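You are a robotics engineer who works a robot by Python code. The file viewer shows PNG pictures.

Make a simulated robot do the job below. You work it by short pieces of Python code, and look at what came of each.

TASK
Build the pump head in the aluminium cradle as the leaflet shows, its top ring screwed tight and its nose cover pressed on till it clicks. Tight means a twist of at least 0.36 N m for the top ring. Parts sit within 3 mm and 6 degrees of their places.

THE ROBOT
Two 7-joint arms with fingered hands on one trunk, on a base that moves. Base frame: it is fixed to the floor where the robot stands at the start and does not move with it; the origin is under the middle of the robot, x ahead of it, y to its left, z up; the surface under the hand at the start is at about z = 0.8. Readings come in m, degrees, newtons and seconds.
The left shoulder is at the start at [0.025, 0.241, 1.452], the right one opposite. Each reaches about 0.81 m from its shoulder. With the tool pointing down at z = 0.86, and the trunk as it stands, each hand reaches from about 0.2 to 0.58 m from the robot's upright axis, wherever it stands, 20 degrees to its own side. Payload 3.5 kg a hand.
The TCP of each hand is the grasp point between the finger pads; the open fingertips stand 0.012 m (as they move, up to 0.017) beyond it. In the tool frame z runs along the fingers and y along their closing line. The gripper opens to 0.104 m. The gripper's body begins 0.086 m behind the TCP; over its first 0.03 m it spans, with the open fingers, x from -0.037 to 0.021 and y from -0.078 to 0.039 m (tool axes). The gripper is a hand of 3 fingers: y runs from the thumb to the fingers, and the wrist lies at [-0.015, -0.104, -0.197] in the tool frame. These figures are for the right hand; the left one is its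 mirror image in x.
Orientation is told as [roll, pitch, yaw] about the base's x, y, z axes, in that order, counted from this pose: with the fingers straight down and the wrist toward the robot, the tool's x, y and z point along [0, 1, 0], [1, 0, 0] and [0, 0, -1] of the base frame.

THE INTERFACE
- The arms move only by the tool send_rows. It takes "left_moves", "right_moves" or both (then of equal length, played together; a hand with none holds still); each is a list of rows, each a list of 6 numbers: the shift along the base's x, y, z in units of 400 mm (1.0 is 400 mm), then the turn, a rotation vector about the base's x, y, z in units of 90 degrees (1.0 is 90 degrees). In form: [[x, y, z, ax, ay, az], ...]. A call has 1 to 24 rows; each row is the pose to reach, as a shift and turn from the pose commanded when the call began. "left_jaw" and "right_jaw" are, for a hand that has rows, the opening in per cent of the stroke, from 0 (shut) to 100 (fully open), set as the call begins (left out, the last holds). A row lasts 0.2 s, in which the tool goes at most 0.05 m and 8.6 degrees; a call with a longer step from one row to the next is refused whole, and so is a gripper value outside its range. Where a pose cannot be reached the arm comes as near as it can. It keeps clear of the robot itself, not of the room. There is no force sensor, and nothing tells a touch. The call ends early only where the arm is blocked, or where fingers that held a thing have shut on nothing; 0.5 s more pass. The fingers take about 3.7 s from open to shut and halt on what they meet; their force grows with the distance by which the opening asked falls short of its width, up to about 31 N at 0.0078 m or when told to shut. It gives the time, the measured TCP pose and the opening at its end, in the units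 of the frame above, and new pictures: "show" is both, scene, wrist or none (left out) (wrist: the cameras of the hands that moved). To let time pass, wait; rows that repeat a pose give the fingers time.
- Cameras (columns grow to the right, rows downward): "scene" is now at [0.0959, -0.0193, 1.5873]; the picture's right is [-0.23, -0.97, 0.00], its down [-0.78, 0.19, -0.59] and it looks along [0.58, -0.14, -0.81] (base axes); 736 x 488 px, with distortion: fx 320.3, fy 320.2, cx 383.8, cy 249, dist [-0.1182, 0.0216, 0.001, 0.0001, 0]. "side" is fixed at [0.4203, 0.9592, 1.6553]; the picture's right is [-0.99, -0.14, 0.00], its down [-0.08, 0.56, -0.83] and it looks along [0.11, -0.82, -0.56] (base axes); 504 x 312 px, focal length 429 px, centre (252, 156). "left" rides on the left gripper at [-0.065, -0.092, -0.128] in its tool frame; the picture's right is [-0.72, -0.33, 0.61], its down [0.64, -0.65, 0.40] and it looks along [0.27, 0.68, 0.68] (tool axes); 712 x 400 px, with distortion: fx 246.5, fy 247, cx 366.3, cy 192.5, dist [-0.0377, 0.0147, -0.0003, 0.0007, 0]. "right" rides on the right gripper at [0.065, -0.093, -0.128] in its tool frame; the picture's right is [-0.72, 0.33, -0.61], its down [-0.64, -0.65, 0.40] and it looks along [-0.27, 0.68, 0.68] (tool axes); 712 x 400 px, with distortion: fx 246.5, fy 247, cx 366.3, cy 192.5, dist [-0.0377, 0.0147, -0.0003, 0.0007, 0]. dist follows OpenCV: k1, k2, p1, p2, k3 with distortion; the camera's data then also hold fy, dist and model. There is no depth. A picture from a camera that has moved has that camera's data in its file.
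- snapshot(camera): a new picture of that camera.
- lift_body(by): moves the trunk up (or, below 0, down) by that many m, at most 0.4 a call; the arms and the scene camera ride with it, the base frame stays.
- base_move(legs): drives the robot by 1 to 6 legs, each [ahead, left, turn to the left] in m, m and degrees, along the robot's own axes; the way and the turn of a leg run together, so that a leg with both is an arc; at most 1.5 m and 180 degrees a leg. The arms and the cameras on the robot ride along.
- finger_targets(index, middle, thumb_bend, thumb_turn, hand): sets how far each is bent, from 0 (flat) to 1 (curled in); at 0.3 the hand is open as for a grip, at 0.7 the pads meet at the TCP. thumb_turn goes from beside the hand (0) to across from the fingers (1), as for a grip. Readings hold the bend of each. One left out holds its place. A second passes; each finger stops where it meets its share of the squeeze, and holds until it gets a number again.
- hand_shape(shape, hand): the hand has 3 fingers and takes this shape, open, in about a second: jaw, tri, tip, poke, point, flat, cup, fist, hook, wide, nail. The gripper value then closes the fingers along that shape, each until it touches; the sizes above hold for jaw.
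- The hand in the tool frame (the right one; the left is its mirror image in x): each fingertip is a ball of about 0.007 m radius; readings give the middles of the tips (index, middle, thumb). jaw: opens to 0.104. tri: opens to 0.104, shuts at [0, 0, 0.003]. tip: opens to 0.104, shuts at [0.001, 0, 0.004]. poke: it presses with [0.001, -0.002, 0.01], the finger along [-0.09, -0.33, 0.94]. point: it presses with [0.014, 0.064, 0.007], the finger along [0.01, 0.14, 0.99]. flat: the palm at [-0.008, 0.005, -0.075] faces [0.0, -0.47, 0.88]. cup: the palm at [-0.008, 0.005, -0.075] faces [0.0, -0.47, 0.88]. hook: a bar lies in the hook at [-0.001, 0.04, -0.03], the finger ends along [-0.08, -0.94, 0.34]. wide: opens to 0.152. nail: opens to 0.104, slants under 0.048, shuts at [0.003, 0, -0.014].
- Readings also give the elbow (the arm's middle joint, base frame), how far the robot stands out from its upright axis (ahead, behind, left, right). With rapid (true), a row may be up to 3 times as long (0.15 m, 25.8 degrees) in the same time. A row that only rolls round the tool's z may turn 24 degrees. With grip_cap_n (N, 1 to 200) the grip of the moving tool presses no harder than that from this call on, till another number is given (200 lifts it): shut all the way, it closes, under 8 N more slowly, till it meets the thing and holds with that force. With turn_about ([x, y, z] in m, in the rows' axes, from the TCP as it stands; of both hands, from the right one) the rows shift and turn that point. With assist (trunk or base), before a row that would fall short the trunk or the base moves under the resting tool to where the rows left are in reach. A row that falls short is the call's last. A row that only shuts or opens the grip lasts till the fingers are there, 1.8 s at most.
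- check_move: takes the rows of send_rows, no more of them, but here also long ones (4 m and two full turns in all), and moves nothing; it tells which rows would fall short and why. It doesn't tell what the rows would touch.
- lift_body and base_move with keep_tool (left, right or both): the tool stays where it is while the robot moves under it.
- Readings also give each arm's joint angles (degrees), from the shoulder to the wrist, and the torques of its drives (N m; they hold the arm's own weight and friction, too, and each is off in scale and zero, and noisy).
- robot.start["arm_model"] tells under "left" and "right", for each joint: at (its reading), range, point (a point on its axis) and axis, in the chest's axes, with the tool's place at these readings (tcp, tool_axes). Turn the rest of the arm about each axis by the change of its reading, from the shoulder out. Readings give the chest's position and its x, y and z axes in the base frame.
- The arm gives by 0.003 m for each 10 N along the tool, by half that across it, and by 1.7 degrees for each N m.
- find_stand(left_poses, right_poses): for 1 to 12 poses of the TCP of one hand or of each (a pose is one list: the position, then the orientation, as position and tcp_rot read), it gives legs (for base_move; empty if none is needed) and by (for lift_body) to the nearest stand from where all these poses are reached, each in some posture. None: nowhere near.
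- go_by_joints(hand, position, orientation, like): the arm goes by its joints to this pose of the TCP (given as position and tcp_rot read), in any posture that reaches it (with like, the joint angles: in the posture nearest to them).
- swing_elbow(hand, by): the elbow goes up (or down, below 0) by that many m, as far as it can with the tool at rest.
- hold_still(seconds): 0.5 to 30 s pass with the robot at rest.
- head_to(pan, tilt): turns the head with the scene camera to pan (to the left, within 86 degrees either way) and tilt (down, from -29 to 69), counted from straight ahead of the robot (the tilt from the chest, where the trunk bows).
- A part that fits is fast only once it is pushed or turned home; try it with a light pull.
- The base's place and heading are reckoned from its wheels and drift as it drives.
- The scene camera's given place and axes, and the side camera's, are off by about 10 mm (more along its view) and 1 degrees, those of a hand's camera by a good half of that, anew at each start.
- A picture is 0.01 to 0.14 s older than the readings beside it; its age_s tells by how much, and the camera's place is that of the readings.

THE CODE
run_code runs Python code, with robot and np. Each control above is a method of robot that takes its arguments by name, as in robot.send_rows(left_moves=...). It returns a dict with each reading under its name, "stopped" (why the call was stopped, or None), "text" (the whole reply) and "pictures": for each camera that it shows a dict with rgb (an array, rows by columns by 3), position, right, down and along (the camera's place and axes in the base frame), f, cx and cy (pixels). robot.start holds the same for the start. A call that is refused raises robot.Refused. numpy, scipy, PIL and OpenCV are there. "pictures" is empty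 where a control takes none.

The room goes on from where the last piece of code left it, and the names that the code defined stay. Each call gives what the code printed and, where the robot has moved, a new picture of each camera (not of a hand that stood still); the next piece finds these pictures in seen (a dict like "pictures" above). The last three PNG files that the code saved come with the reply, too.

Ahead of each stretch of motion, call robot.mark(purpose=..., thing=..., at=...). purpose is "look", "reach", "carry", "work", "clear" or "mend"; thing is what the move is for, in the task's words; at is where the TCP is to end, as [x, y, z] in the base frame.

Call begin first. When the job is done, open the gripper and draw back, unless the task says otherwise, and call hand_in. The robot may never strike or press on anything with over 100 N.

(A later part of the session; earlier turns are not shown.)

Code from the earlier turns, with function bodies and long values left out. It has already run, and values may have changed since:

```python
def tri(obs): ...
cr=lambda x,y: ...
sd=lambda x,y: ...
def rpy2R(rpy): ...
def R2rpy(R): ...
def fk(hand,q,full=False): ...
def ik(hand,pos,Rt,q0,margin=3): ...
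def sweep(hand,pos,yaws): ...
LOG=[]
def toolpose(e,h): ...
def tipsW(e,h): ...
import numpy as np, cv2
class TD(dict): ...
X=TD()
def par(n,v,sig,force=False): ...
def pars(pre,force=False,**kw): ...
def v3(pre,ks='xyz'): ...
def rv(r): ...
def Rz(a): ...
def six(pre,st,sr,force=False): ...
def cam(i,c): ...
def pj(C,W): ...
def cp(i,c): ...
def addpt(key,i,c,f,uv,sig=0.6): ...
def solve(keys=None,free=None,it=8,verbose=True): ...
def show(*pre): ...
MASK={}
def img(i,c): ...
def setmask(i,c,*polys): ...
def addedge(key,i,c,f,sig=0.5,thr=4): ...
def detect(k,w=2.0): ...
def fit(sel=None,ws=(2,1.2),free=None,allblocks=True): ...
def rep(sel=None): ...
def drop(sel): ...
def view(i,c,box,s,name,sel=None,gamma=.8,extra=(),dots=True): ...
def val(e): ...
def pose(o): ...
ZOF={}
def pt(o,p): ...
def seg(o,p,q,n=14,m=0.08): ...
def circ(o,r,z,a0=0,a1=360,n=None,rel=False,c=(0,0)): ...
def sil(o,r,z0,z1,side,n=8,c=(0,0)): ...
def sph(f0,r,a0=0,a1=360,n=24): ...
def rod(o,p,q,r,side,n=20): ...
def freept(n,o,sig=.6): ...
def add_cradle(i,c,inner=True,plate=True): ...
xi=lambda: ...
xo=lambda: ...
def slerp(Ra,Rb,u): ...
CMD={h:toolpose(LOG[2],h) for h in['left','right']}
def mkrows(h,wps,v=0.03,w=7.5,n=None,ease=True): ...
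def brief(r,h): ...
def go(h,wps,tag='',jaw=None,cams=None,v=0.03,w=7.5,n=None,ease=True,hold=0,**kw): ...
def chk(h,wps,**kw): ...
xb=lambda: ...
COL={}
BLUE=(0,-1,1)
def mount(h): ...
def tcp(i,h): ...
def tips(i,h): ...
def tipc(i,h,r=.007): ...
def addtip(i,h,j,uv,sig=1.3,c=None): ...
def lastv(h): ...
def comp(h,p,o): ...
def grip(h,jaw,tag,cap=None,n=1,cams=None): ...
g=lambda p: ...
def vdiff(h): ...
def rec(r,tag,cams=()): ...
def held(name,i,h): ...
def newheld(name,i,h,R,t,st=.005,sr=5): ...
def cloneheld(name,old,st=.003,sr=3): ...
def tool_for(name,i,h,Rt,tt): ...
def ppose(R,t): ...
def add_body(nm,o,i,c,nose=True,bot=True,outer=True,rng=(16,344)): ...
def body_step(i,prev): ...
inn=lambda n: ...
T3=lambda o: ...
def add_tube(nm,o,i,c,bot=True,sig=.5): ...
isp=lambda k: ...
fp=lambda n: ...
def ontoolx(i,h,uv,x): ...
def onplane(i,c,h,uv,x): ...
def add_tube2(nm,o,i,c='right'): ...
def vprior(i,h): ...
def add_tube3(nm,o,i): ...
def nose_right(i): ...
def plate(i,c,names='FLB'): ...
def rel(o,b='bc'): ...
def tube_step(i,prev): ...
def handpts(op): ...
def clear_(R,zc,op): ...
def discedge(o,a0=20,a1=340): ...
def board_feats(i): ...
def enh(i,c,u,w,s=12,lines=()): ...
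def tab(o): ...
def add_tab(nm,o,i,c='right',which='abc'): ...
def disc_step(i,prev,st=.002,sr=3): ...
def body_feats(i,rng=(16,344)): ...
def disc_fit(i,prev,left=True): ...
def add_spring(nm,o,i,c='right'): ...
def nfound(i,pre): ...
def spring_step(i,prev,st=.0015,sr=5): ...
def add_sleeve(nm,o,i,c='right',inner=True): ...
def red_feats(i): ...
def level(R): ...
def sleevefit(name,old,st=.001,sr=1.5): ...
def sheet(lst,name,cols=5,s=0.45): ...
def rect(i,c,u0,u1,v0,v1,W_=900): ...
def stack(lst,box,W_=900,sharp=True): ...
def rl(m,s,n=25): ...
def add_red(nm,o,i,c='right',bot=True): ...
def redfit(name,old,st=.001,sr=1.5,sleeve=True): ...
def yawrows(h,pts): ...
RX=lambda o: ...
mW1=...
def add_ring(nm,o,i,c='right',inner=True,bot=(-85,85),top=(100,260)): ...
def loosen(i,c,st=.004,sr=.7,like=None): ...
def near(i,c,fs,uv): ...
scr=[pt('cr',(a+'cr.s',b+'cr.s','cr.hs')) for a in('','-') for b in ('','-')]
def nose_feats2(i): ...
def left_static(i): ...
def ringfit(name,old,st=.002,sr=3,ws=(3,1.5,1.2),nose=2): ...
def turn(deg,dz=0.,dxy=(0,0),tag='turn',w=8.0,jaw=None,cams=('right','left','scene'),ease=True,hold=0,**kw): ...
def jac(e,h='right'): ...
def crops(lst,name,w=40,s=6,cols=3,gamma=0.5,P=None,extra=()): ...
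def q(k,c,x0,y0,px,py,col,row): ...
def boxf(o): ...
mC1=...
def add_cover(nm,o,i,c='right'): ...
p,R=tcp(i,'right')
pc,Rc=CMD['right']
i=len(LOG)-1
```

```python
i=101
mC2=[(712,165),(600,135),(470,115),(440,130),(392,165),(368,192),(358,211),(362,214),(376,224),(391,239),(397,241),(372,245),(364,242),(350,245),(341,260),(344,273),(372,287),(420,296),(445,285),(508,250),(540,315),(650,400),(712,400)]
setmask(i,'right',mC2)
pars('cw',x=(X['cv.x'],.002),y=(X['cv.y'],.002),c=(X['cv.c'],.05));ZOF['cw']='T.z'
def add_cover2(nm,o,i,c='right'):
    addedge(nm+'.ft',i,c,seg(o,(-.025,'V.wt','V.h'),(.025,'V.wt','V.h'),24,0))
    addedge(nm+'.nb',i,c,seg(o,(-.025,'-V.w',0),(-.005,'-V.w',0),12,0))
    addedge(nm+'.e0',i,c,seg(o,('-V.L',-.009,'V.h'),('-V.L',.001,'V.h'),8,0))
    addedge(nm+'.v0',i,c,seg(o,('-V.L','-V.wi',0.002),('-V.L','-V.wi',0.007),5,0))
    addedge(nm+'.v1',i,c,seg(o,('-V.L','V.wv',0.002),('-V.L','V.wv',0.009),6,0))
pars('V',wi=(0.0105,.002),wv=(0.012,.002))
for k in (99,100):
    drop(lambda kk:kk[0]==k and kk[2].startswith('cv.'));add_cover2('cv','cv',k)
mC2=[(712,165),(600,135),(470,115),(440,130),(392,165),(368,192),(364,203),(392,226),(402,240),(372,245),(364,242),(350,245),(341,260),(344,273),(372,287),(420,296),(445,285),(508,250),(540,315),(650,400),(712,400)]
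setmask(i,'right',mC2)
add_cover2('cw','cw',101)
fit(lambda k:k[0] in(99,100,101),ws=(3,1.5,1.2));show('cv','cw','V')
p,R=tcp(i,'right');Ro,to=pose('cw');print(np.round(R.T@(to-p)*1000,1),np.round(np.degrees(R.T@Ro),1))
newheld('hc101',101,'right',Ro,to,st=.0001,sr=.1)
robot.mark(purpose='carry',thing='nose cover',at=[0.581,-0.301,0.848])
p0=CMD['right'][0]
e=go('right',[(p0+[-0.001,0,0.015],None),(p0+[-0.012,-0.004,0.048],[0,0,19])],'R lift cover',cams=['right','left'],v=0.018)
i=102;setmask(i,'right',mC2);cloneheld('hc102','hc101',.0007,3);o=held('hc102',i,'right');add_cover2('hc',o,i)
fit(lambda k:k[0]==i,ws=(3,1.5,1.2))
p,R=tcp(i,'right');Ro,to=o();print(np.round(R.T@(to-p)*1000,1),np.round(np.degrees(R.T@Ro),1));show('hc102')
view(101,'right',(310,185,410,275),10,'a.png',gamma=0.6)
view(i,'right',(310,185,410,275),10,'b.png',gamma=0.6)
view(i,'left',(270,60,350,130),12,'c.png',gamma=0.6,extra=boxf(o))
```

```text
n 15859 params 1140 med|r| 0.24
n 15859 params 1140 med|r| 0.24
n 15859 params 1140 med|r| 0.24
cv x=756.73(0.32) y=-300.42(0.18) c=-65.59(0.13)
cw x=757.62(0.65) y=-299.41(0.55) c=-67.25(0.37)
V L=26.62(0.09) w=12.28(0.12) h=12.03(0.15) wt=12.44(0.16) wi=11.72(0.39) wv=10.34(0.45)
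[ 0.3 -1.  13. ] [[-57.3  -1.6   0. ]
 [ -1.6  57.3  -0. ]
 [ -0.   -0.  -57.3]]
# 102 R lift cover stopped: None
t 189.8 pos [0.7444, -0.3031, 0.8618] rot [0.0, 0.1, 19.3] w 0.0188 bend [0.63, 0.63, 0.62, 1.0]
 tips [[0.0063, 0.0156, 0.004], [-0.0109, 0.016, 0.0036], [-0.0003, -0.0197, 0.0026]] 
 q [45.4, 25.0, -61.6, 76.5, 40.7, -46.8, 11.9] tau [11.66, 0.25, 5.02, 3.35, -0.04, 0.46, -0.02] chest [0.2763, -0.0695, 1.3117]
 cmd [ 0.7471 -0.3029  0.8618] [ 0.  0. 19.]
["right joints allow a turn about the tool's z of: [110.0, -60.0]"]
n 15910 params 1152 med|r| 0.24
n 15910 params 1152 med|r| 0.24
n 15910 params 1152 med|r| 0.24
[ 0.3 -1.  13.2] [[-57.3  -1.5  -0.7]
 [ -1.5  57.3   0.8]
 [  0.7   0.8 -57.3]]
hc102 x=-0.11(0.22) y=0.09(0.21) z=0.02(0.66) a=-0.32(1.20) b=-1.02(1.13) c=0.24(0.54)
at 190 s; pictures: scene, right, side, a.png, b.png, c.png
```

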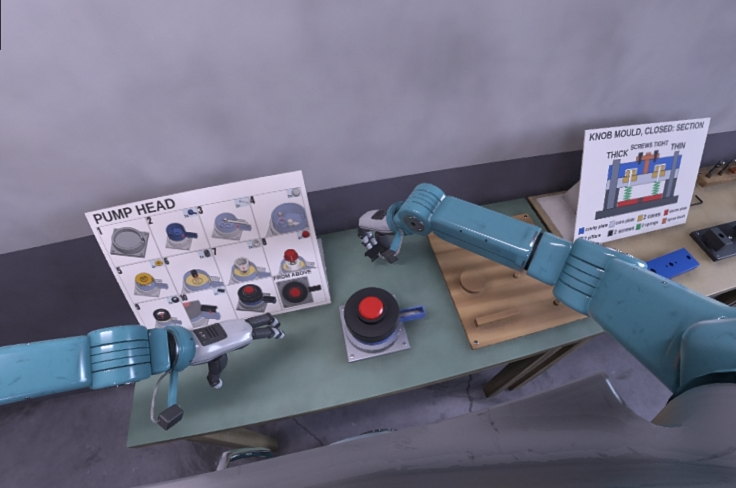

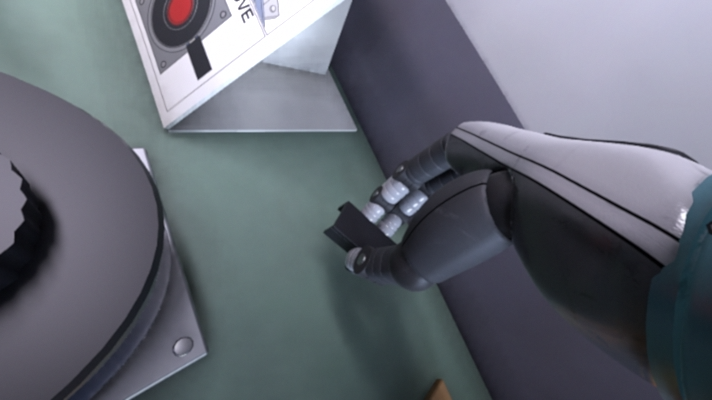

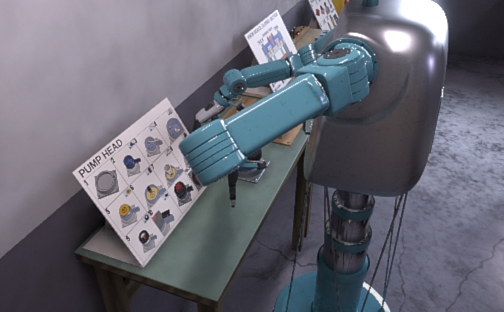

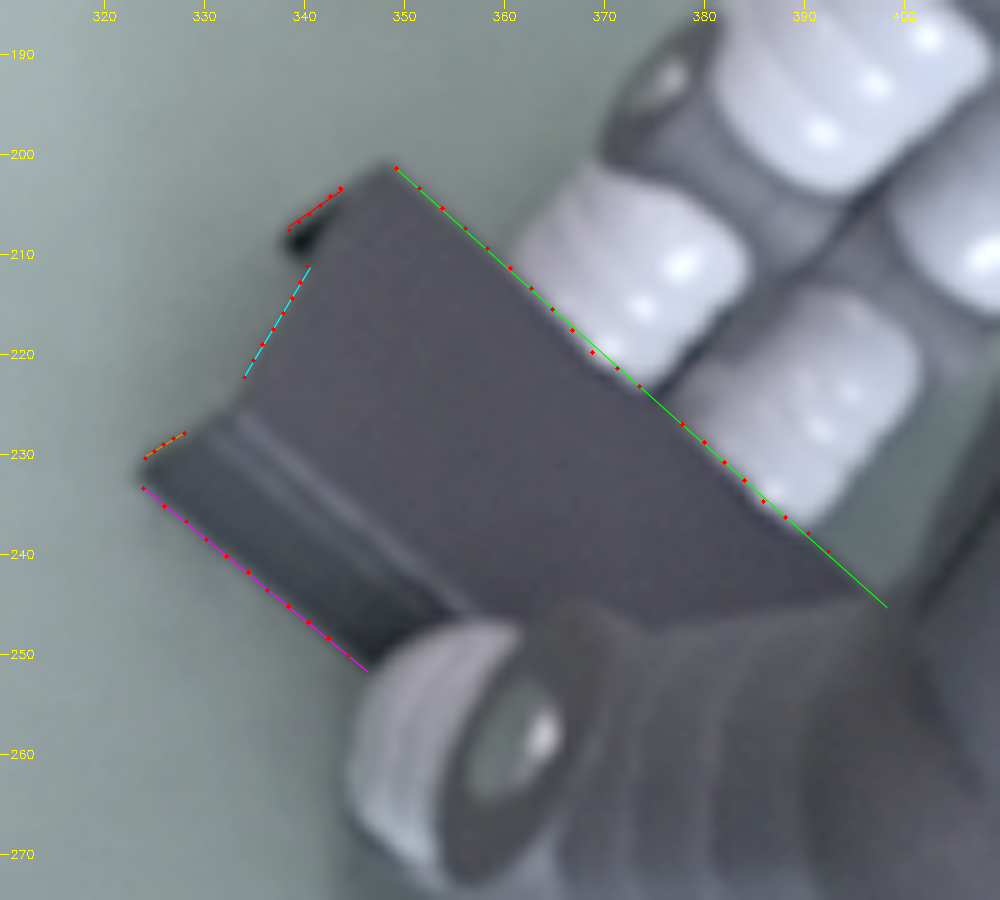

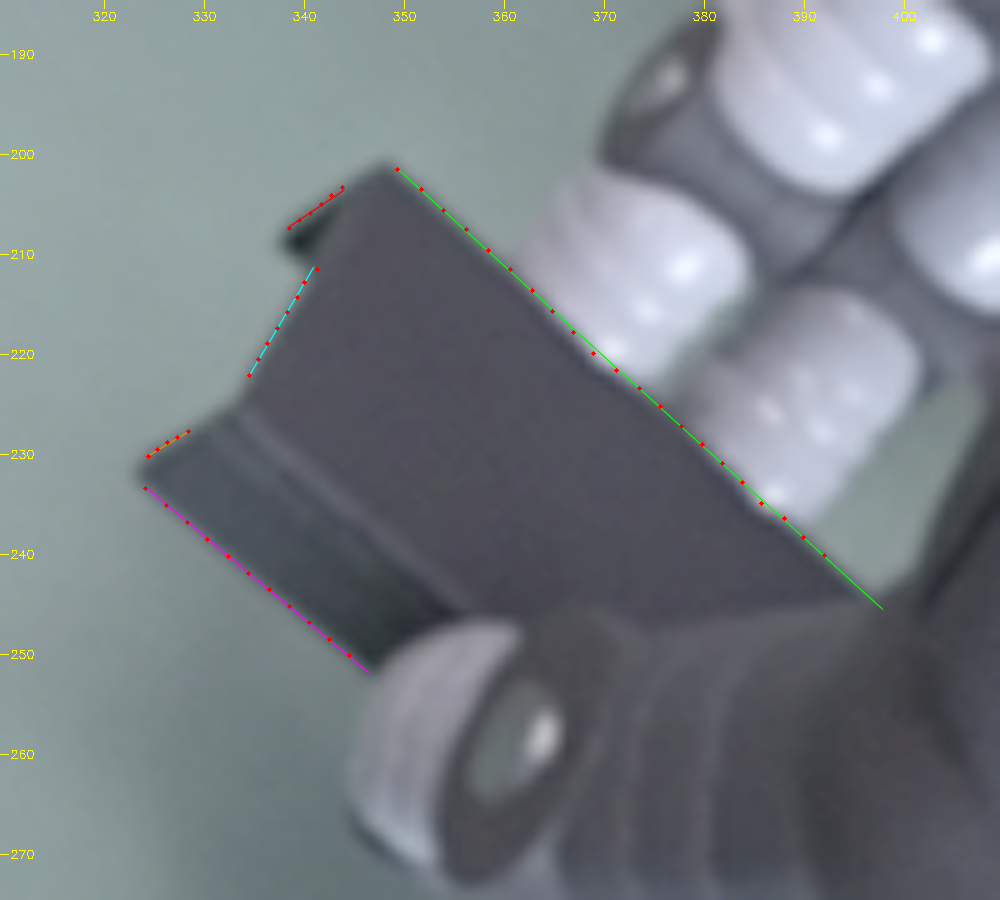

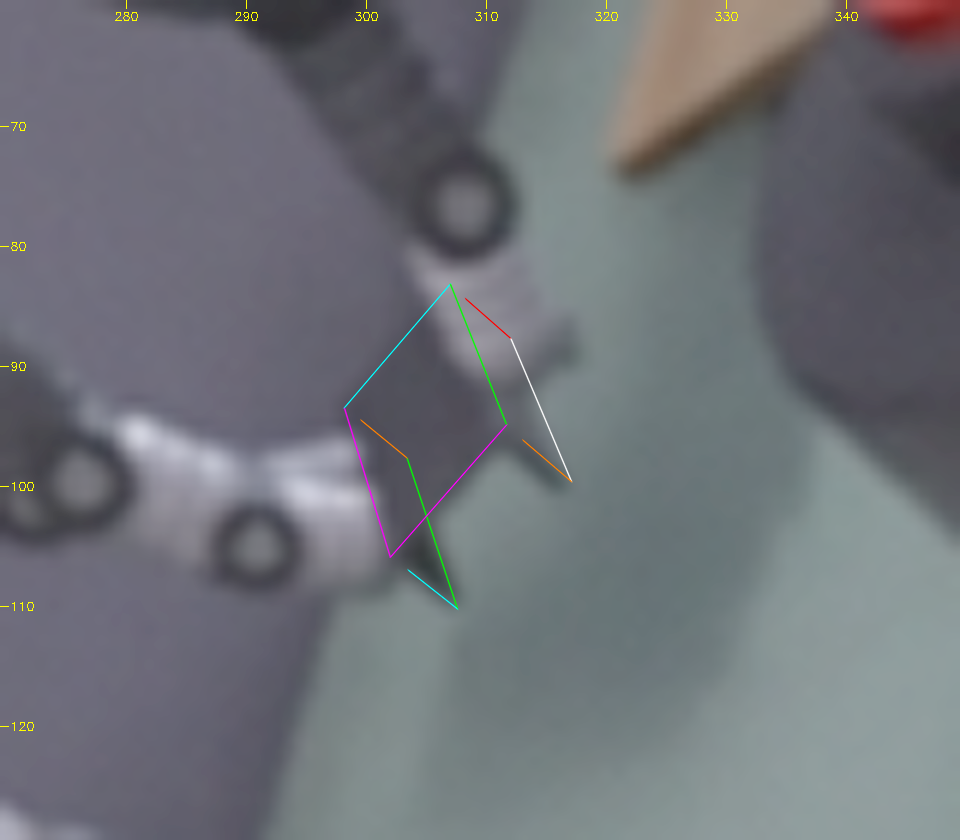

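```python
pars('bn',x=(0.6016,.001),y=(-0.2188,.001),z=(pose('bc')[1][2],.0003),c=(X['bc.c']-0.02,.03))
pars('gs',x=(0.6016,.001),y=(-0.2188,.001),z=(0.8567,.001))
def nose3(o,i,c='right',far=True):
    L=[('nbot',(.066,'-B.nw',0),(.108,'-B.nw',0),16),('nv',('B.L','-B.nw',0.002),('B.L','-B.nw',.02),10)]
    if far: L+=[('nf',(.072,'B.nw','B.nh'),(.108,'B.nw','B.nh'),14),('ne',('B.L',-.007,'B.nh'),('B.L',.007,'B.nh'),8)]
    for nm,a,b,n in L: addedge(o+'.'+nm,i,c,seg(o,a,b,n,0));COL[i,c,o+'.'+nm]=BLUE
view(98,'right',(250,200,450,400),5,'a.png',extra=[seg('bn',(.05,s+'B.nw',z),('B.L',s+'B.nw',z),5,0) for s in('','-') for z in (0,'B.nh')]+RX('gs'))
def go2(wl,wr,tag,cams,n,jl=None,jr=None,check=False,ease=True,hold=0,**kw):
    rl_,el=mkrows('left',wl,n=n,ease=ease);rr,er=mkrows('right',wr,n=n,ease=ease);rl_+=[rl_[-1]]*hold;rr+=[rr[-1]]*hold
    if check: print(robot.check_move(left_moves=rl_,right_moves=rr)['text']);return
    a={}
    if jl is not None: a['left_jaw']=jl
    if jr is not None: a['right_jaw']=jr
    r=robot.send_rows(left_moves=rl_,right_moves=rr,**a,**kw)
    if r.get('stopped'):
        print(r['text']);CMD['left']=toolpose(r,'left');CMD['right']=toolpose(r,'right')
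    else: CMD['left']=el;CMD['right']=er
    e=rec(r,tag,cams);brief(r,'left');brief(r,'right')
    ex=[l for l in r['text'].split('\n') if not l.startswith(('left_','right_','time_s','trunk','robot x','stands','chest','head'))]
    if ex: print(ex)
    return e
Rb,tb=pose('bn')
def cover_target(name,i,x,y,z): 
    Rb,tb=pose('bn');return tool_for(name,i,'right',Rb,tb+Rb@np.array([x,y,z]))
p,R=cover_target('hc101',101,0.088,0,0.030);print(p,R2rpy(R))
pcv=p+[0.0025,0,0.0007];Rcv=rpy2R([0,0,R2rpy(R)[2]])
wr=[((0.69,-0.325,0.872),[0,0,6]),((0.61,-0.33,0.872),[0,0,-10]),(pcv+Rb@[0.012,0.002,0.004],Rcv),(pcv,Rcv)]
Rl=rpy2R([0,0,-92]);pl=tb+Rb@np.array([-0.042,0,0]);pl[2]=0.8839;pl=pl-Rl@np.array([0.0025,0.066,0.0074])
print(pl)
wl=[((0.613,-0.06,0.91),[0,0,-84]),(pl+[0.001,0.001,0.008],Rl)]
go2(wl,wr,'',[],12,check=True)
print(ppose(*held('hc101',101,'right')()))
```

```text
[ 0.5788 -0.3041  0.8631] [  0.0097   0.045  -14.0761]
[ 0.6127 -0.1123  0.8913]
every row is in reach
left fingertips at the last pose, as now bent (base frame): [[0.606, -0.177, 0.899], [0.623, -0.178, 0.898], [0.617, -0.045, 0.901]]
right fingertips at the last pose, as now bent (base frame): [[0.596, -0.302, 0.859], [0.592, -0.318, 0.859], [0.561, -0.299, 0.86]]
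(array([ 757.6, -299.4,  800.3]), array([-67.25,   0.  ,  -0.  ]))
at 190 s; pictures: scene, side, a.png
```

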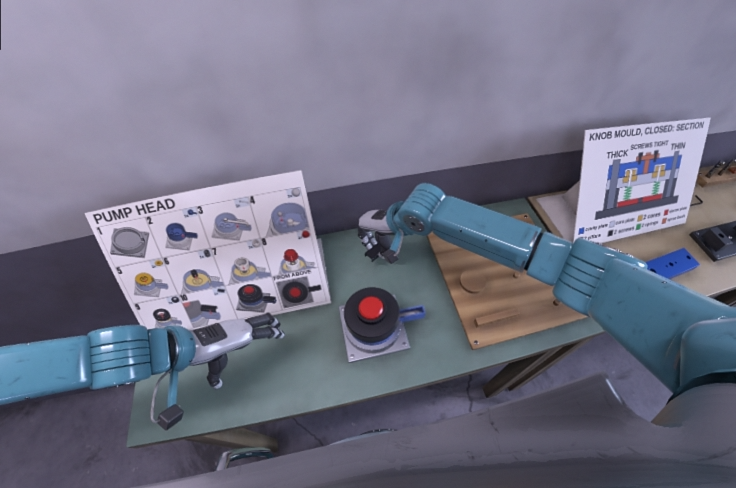

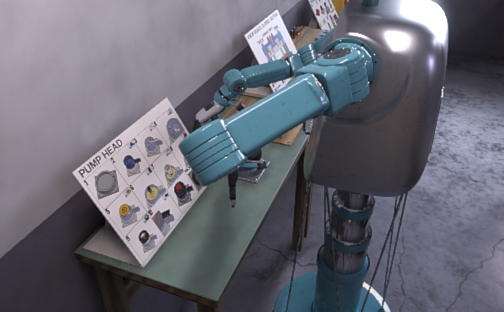

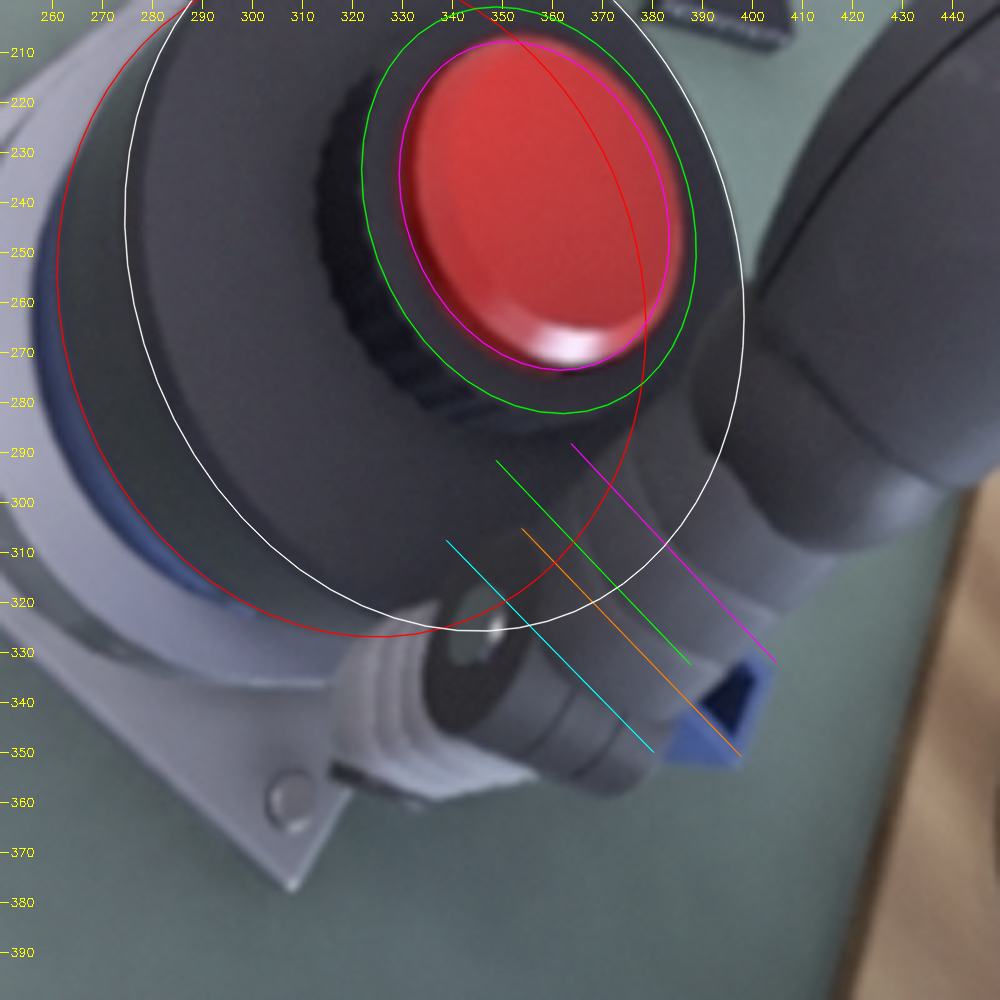

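```python
for k in (96,97,98):
    if k==98: setmask(98,'right',mW1);loosen(98,'right',.001,.15);add_ring('gs','gs',98,inner=False)
    addedge('bn.nv',k,'right',seg('bn',('B.L','-B.nw',0.006),('B.L','-B.nw',.021),10,0));COL[k,'right','bn.nv']=BLUE
    addedge('bn.ne',k,'right',seg('bn',('B.L',-.007,'B.nh'),('B.L',.007,'B.nh'),8,0));COL[k,'right','bn.ne']=BLUE
    addedge('cr.outN',k,'right',circ('cr','cr.ro','cr.h',-60,60,rel=True),sig=1)
addedge('bn.nbot',96,'right',seg('bn',(.092,'-B.nw',0),(.108,'-B.nw',0),10,0));COL[96,'right','bn.nbot']=BLUE
for k,uv in [(96,(220.5,260)),(96,(328.5,362)),(97,(218.5,261)),(98,(308,360))]: addpt('s%d'%uv[0],k,'right',near(k,'right',scr,np.array(uv)),uv,sig=1)
fit(lambda k:k[0] in (96,97,98),ws=(3,1.5,1.2));show('bn','gs')
Rb,tb=pose('bn')
p,R=cover_target('hc101',101,0.087,0,0.030);print(p,R2rpy(R))
pcv=p+[0.0025,0,0.0007];Rcv=rpy2R([0,0,R2rpy(R)[2]])
wr=[((0.69,-0.325,0.872),[0,0,6]),((0.61,-0.33,0.872),[0,0,-10]),(pcv+Rb@[0.012,0.002,0.004],Rcv),(pcv,Rcv)]
e=go2(wl,wr,'cover above nose, L at ring',['right','left','scene'],13)
i=len(LOG)-1
NX=lambda o:[seg(o,(.05,s+'B.nw',z),('B.L',s+'B.nw',z),5,0) for s in('','-') for z in (0,'B.nh')]
view(i,'right',(230,130,430,330),5,'a.png',gamma=0.6,extra=NX('bn')+RX('gs')[:2])
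view(i,'left',(250,80,480,260),4,'b.png',gamma=0.6,extra=RX('gs'))
view(i,'scene',(300,230,480,380),6,'c.png',gamma=0.6)
```

```text
[220.5 260. ] 3 0.8
[328.5 362. ] 1 1.1
[218.5 261. ] 3 0.6
[308 360] 1 0.7
n 16079 params 1171 med|r| 0.24
n 16071 params 1171 med|r| 0.24
n 16069 params 1171 med|r| 0.24
bn x=601.56(0.85) y=-218.93(0.56) z=820.04(0.29) c=-106.63(0.51)
gs x=601.38(0.28) y=-218.94(0.29) z=856.75(0.70)
[ 0.5775 -0.3028  0.8631] [  0.0091   0.0444 -15.0727]
# 103 cover above nose, L at ring stopped: None
t 193.4 pos [0.6127, -0.1093, 0.897] rot [0.1, 0.0, -91.9] w 0.1182 bend [0.26, 0.26, 0.04, 0.98]
 tips [[-0.0058, 0.0659, -0.0009], [0.0109, 0.0661, 0.0004], [-0.0001, -0.0672, -0.0026]] 
 q [88.0, 29.8, -127.8, 108.5, 49.7, -18.4, 27.0] tau [16.11, 0.47, 6.06, 1.37, -0.09, 0.65, 0.01] chest [0.2752, -0.0698, 1.3125]
 cmd [ 0.6137 -0.1113  0.8993] [  0.   0. -92.]
t 193.4 pos [0.579, -0.302, 0.863] rot [-0.2, 0.1, -15.2] w 0.019 bend [0.63, 0.63, 0.62, 1.0]
 tips [[0.0063, 0.0156, 0.004], [-0.0109, 0.016, 0.0036], [-0.0003, -0.0197, 0.0026]] 
 q [16.1, 34.9, -54.4, 118.2, -1.9, -76.9, 61.9] tau [6.36, 2.67, 3.81, 4.29, -0.39, 0.29, 0.03] chest [0.2752, -0.0698, 1.3125]
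 cmd [ 0.58   -0.3028  0.8638] [  0.    0.  -15.1]
["left joints allow a turn about the tool's z of: [10.0, -110.0]", "right joints allow a turn about the tool's z of: [70.0, -250.0]"]
at 193 s; pictures: scene, right, left, side, a.png, b.png, c.png
```

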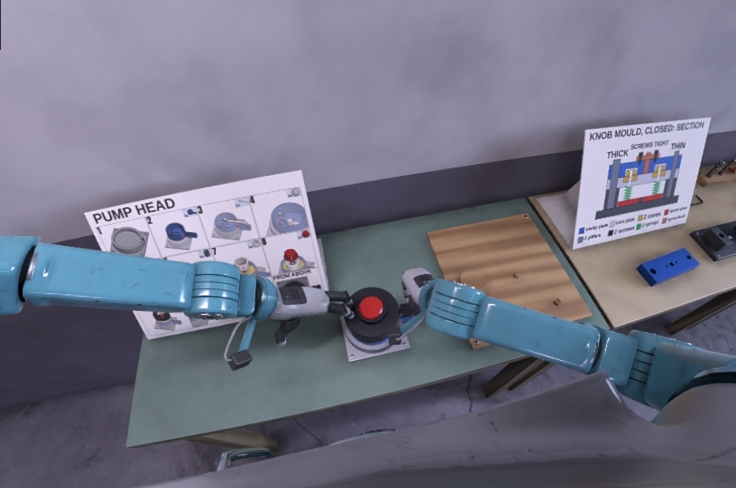

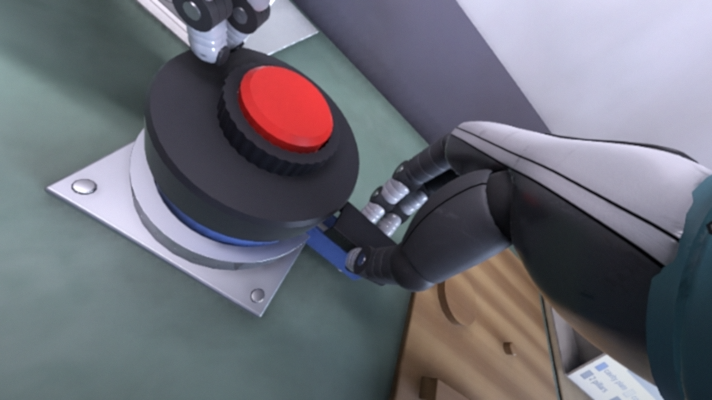

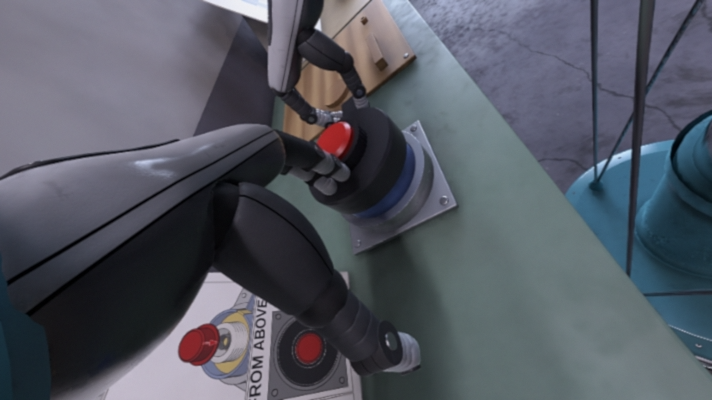

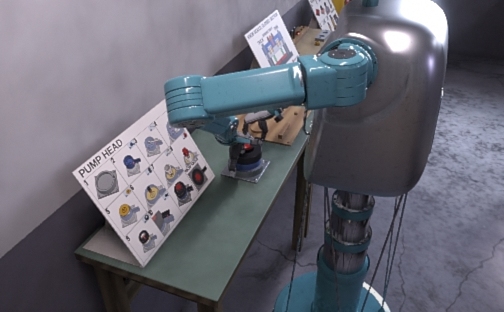

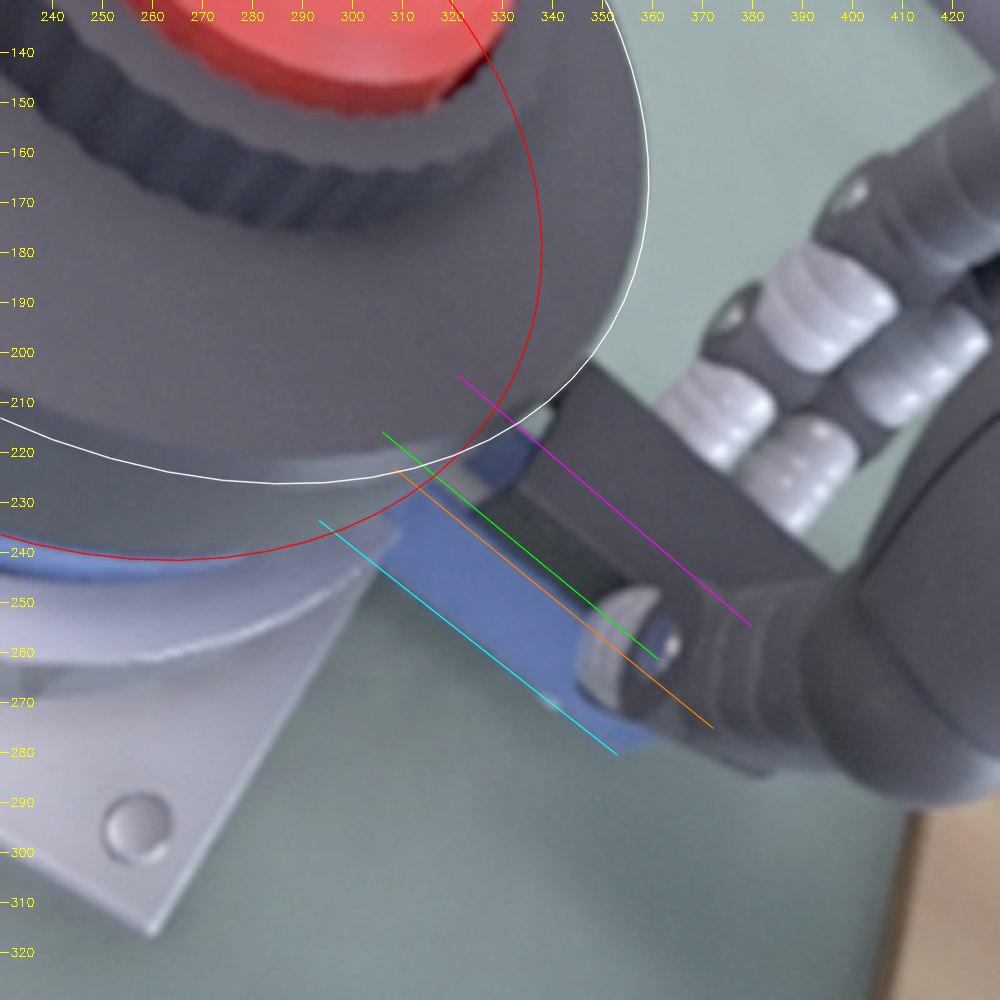

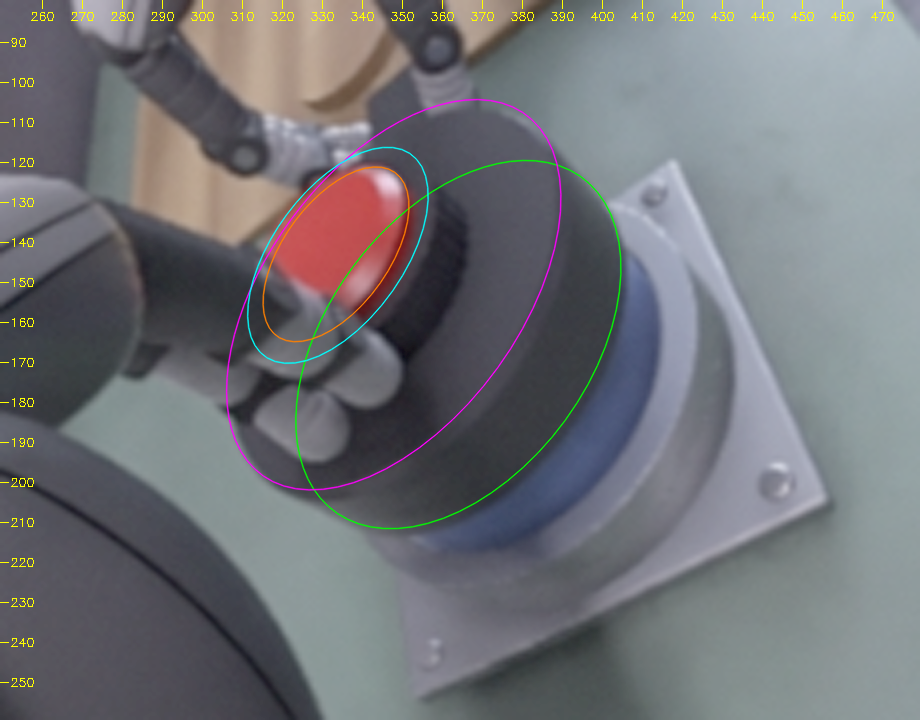

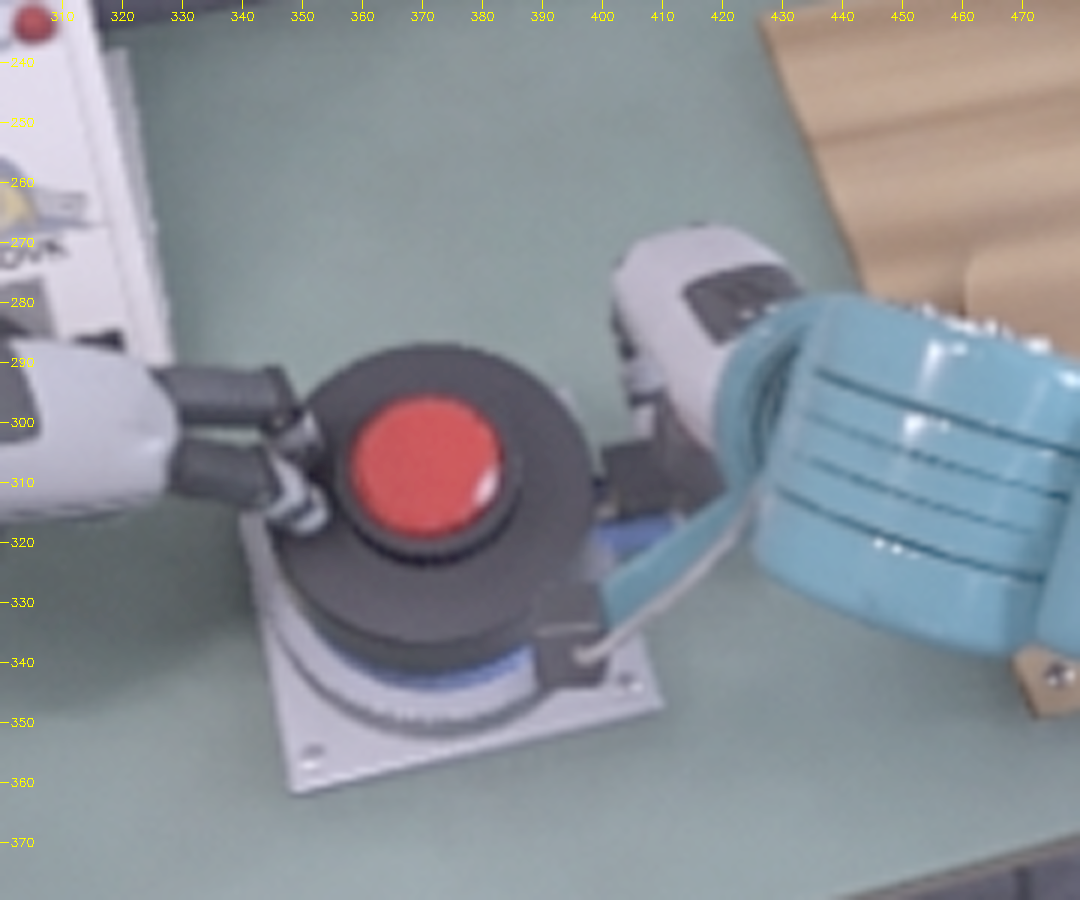

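```python
mL=[(150,0),(290,0),(285,30),(250,55),(225,70),(195,62),(170,40)]
def coverfit(name,old,st=.0003,sr=.7,bn='bn',gs='gs',screws=None,ws=(3,1.5,1.2)):
    i=len(LOG)-1
    loosen(i,'right',.0008,.12);setmask(i,'right',mC2,mL)
    cloneheld(name,old,st,sr);o=held(name,i,'right')
    addedge('hc.ft',i,'right',seg(o,(-.021,'V.wt','V.h'),(.025,'V.wt','V.h'),24,0))
    addedge('hc.nb',i,'right',seg(o,(-.022,'-V.w',0),(-.005,'-V.w',0),12,0))
    add_ring(gs,gs,i,inner=False)
    addedge('cr.outN',i,'right',circ('cr','cr.ro','cr.h',-60,50,rel=True),sig=1)
    addedge(bn+'.nbot',i,'right',seg(bn,(.068,'-B.nw',0),(.108,'-B.nw',0),20,0));COL[i,'right',bn+'.nbot']=BLUE
    addedge(bn+'.nv',i,'right',seg(bn,('B.L','-B.nw',0.001),('B.L','-B.nw',.008),5,0));COL[i,'right',bn+'.nv']=BLUE
    fit(lambda k:k[0]==i,ws=ws)
    print('rel',rel(o,bn),'bn',ppose(*pose(bn)),'gs',ppose(*pose(gs)))
    p,R=tcp(i,'right');print('in tool',np.round(R.T@(o()[1]-p)*1000,1),'tcp',np.round(p*1000,1));show('v%dright'%i)
    view(i,'right',(285,185,405,295),9,'a.png',gamma=0.6,extra=[seg(bn,(.05,'-B.nw','B.nh'),('B.L','-B.nw','B.nh'),5,0),seg(bn,(.05,'-B.ni','B.nh'),('B.L','-B.ni','B.nh'),5,0)])
    view(i,'right',(30,0,430,330),2,'b.png',gamma=0.7)
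    return o
o=coverfit('hc103','hc101')
```

```text
n 16197 params 1183 med|r| 0.24
n 16191 params 1183 med|r| 0.24
n 16191 params 1183 med|r| 0.24
rel (array([86.8,  0.6, 29.6]), array([ 0.42, -0.49,  0.43])) bn (array([ 601.8, -218.9,  820.1]), array([-106.77,    0.  ,    0.  ])) gs (array([ 601.2, -219. ,  857. ]), array([0., 0., 0.]))
in tool [ 0.3 -1.2 13.1] tcp [ 578.5 -302.6  862.8]
v103right x=0.78(0.30) y=-0.04(0.35) z=-0.72(0.45) a=-0.04(0.10) b=0.11(0.10) c=-0.00(0.10)
at 193 s; pictures: a.png, b.png
```

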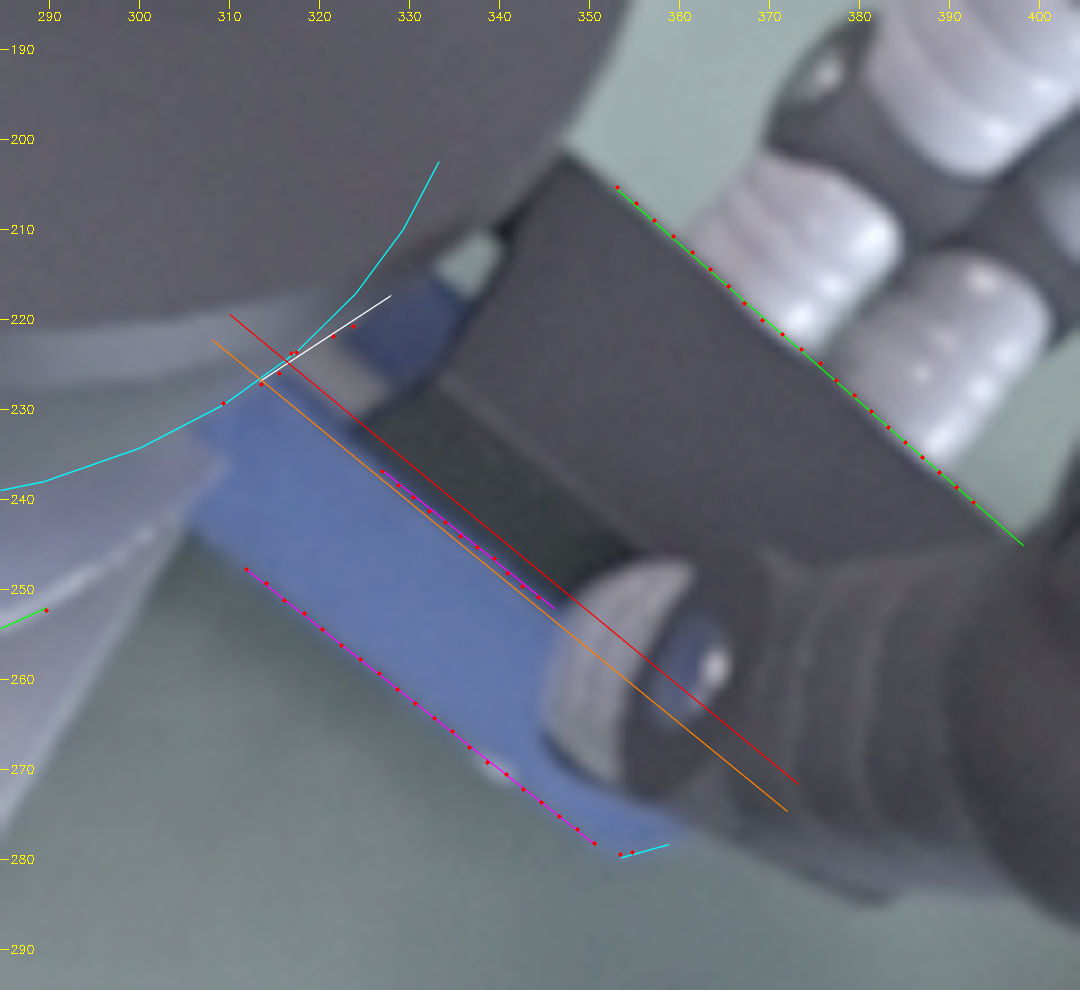

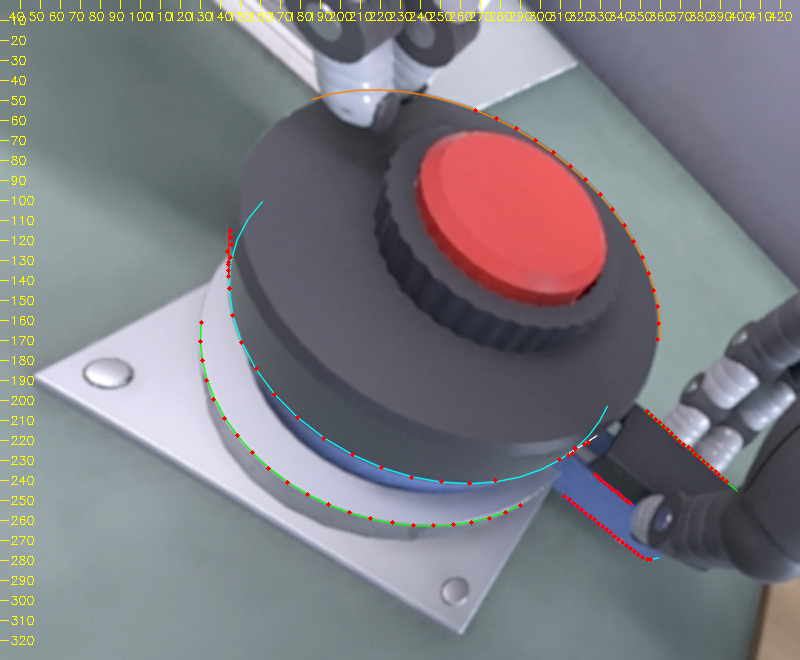

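```python
Rb,tb=pose('bn')
pc,Rc=CMD['right'];pL,RL=CMD['left']
Rc2=Rz(np.radians(-0.4))@Rc
e=go2([(pL+[0,-0.002,-0.003],None),(pL+[0,-0.002,-0.0085],None)],[(pc+Rb@[-0.0027,-0.0006,-0.0042],Rc2)],'cover at nose, L on ring',['right','left','scene'],4)
o=coverfit('hc104','hc103',.0002,.4)
```

```text
# 104 cover at nose, L on ring stopped: None
t 194.7 pos [0.6145, -0.1142, 0.8911] rot [0.1, -0.3, -92.0] w 0.1186 bend [0.26, 0.26, 0.04, 0.98]
 tips [[-0.0058, 0.0659, -0.0009], [0.0109, 0.0661, 0.0004], [-0.0001, -0.0672, -0.0026]] 
 q [86.5, 29.3, -127.4, 107.2, 48.9, -18.0, 26.9] tau [15.3, 0.39, 5.62, 1.15, -0.11, 0.44, 0.02] chest [0.2751, -0.0697, 1.3126]
 cmd [ 0.6137 -0.1133  0.8908] [  0.   0. -92.]
t 194.7 pos [0.5789, -0.2996, 0.8575] rot [-0.3, 0.1, -15.2] w 0.019 bend [0.63, 0.63, 0.62, 1.0]
 tips [[0.0063, 0.0156, 0.004], [-0.0109, 0.016, 0.0036], [-0.0003, -0.0197, 0.0026]] 
 q [16.0, 34.2, -54.7, 117.3, -2.5, -76.7, 62.0] tau [6.92, 1.34, 3.35, 4.41, -0.41, 0.12, -0.04] chest [0.2751, -0.0697, 1.3126]
 cmd [ 0.5802 -0.3001  0.8596] [  0.    0.  -15.5]
["left joints allow a turn about the tool's z of: [10.0, -110.0]", "right joints allow a turn about the tool's z of: [70.0, -250.0]"]
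n 16306 params 1195 med|r| 0.24
n 16304 params 1195 med|r| 0.24
n 16304 params 1195 med|r| 0.24
rel (array([83.4,  0.3, 25.3]), array([ 0.23, -0.36,  0.23])) bn (array([ 601.7, -218.8,  820.1]), array([-106.7,    0. ,    0. ])) gs (array([ 601.2, -219. ,  856.9]), array([0., 0., 0.]))
in tool [ 0.3 -1.1 13.1] tcp [ 579.  -299.3  858.4]
v104right x=-0.97(0.27) y=0.85(0.33) z=-0.13(0.41) a=-0.00(0.10) b=0.01(0.10) c=0.03(0.10)
at 195 s; pictures: scene, right, left, side, a.png, b.png
```

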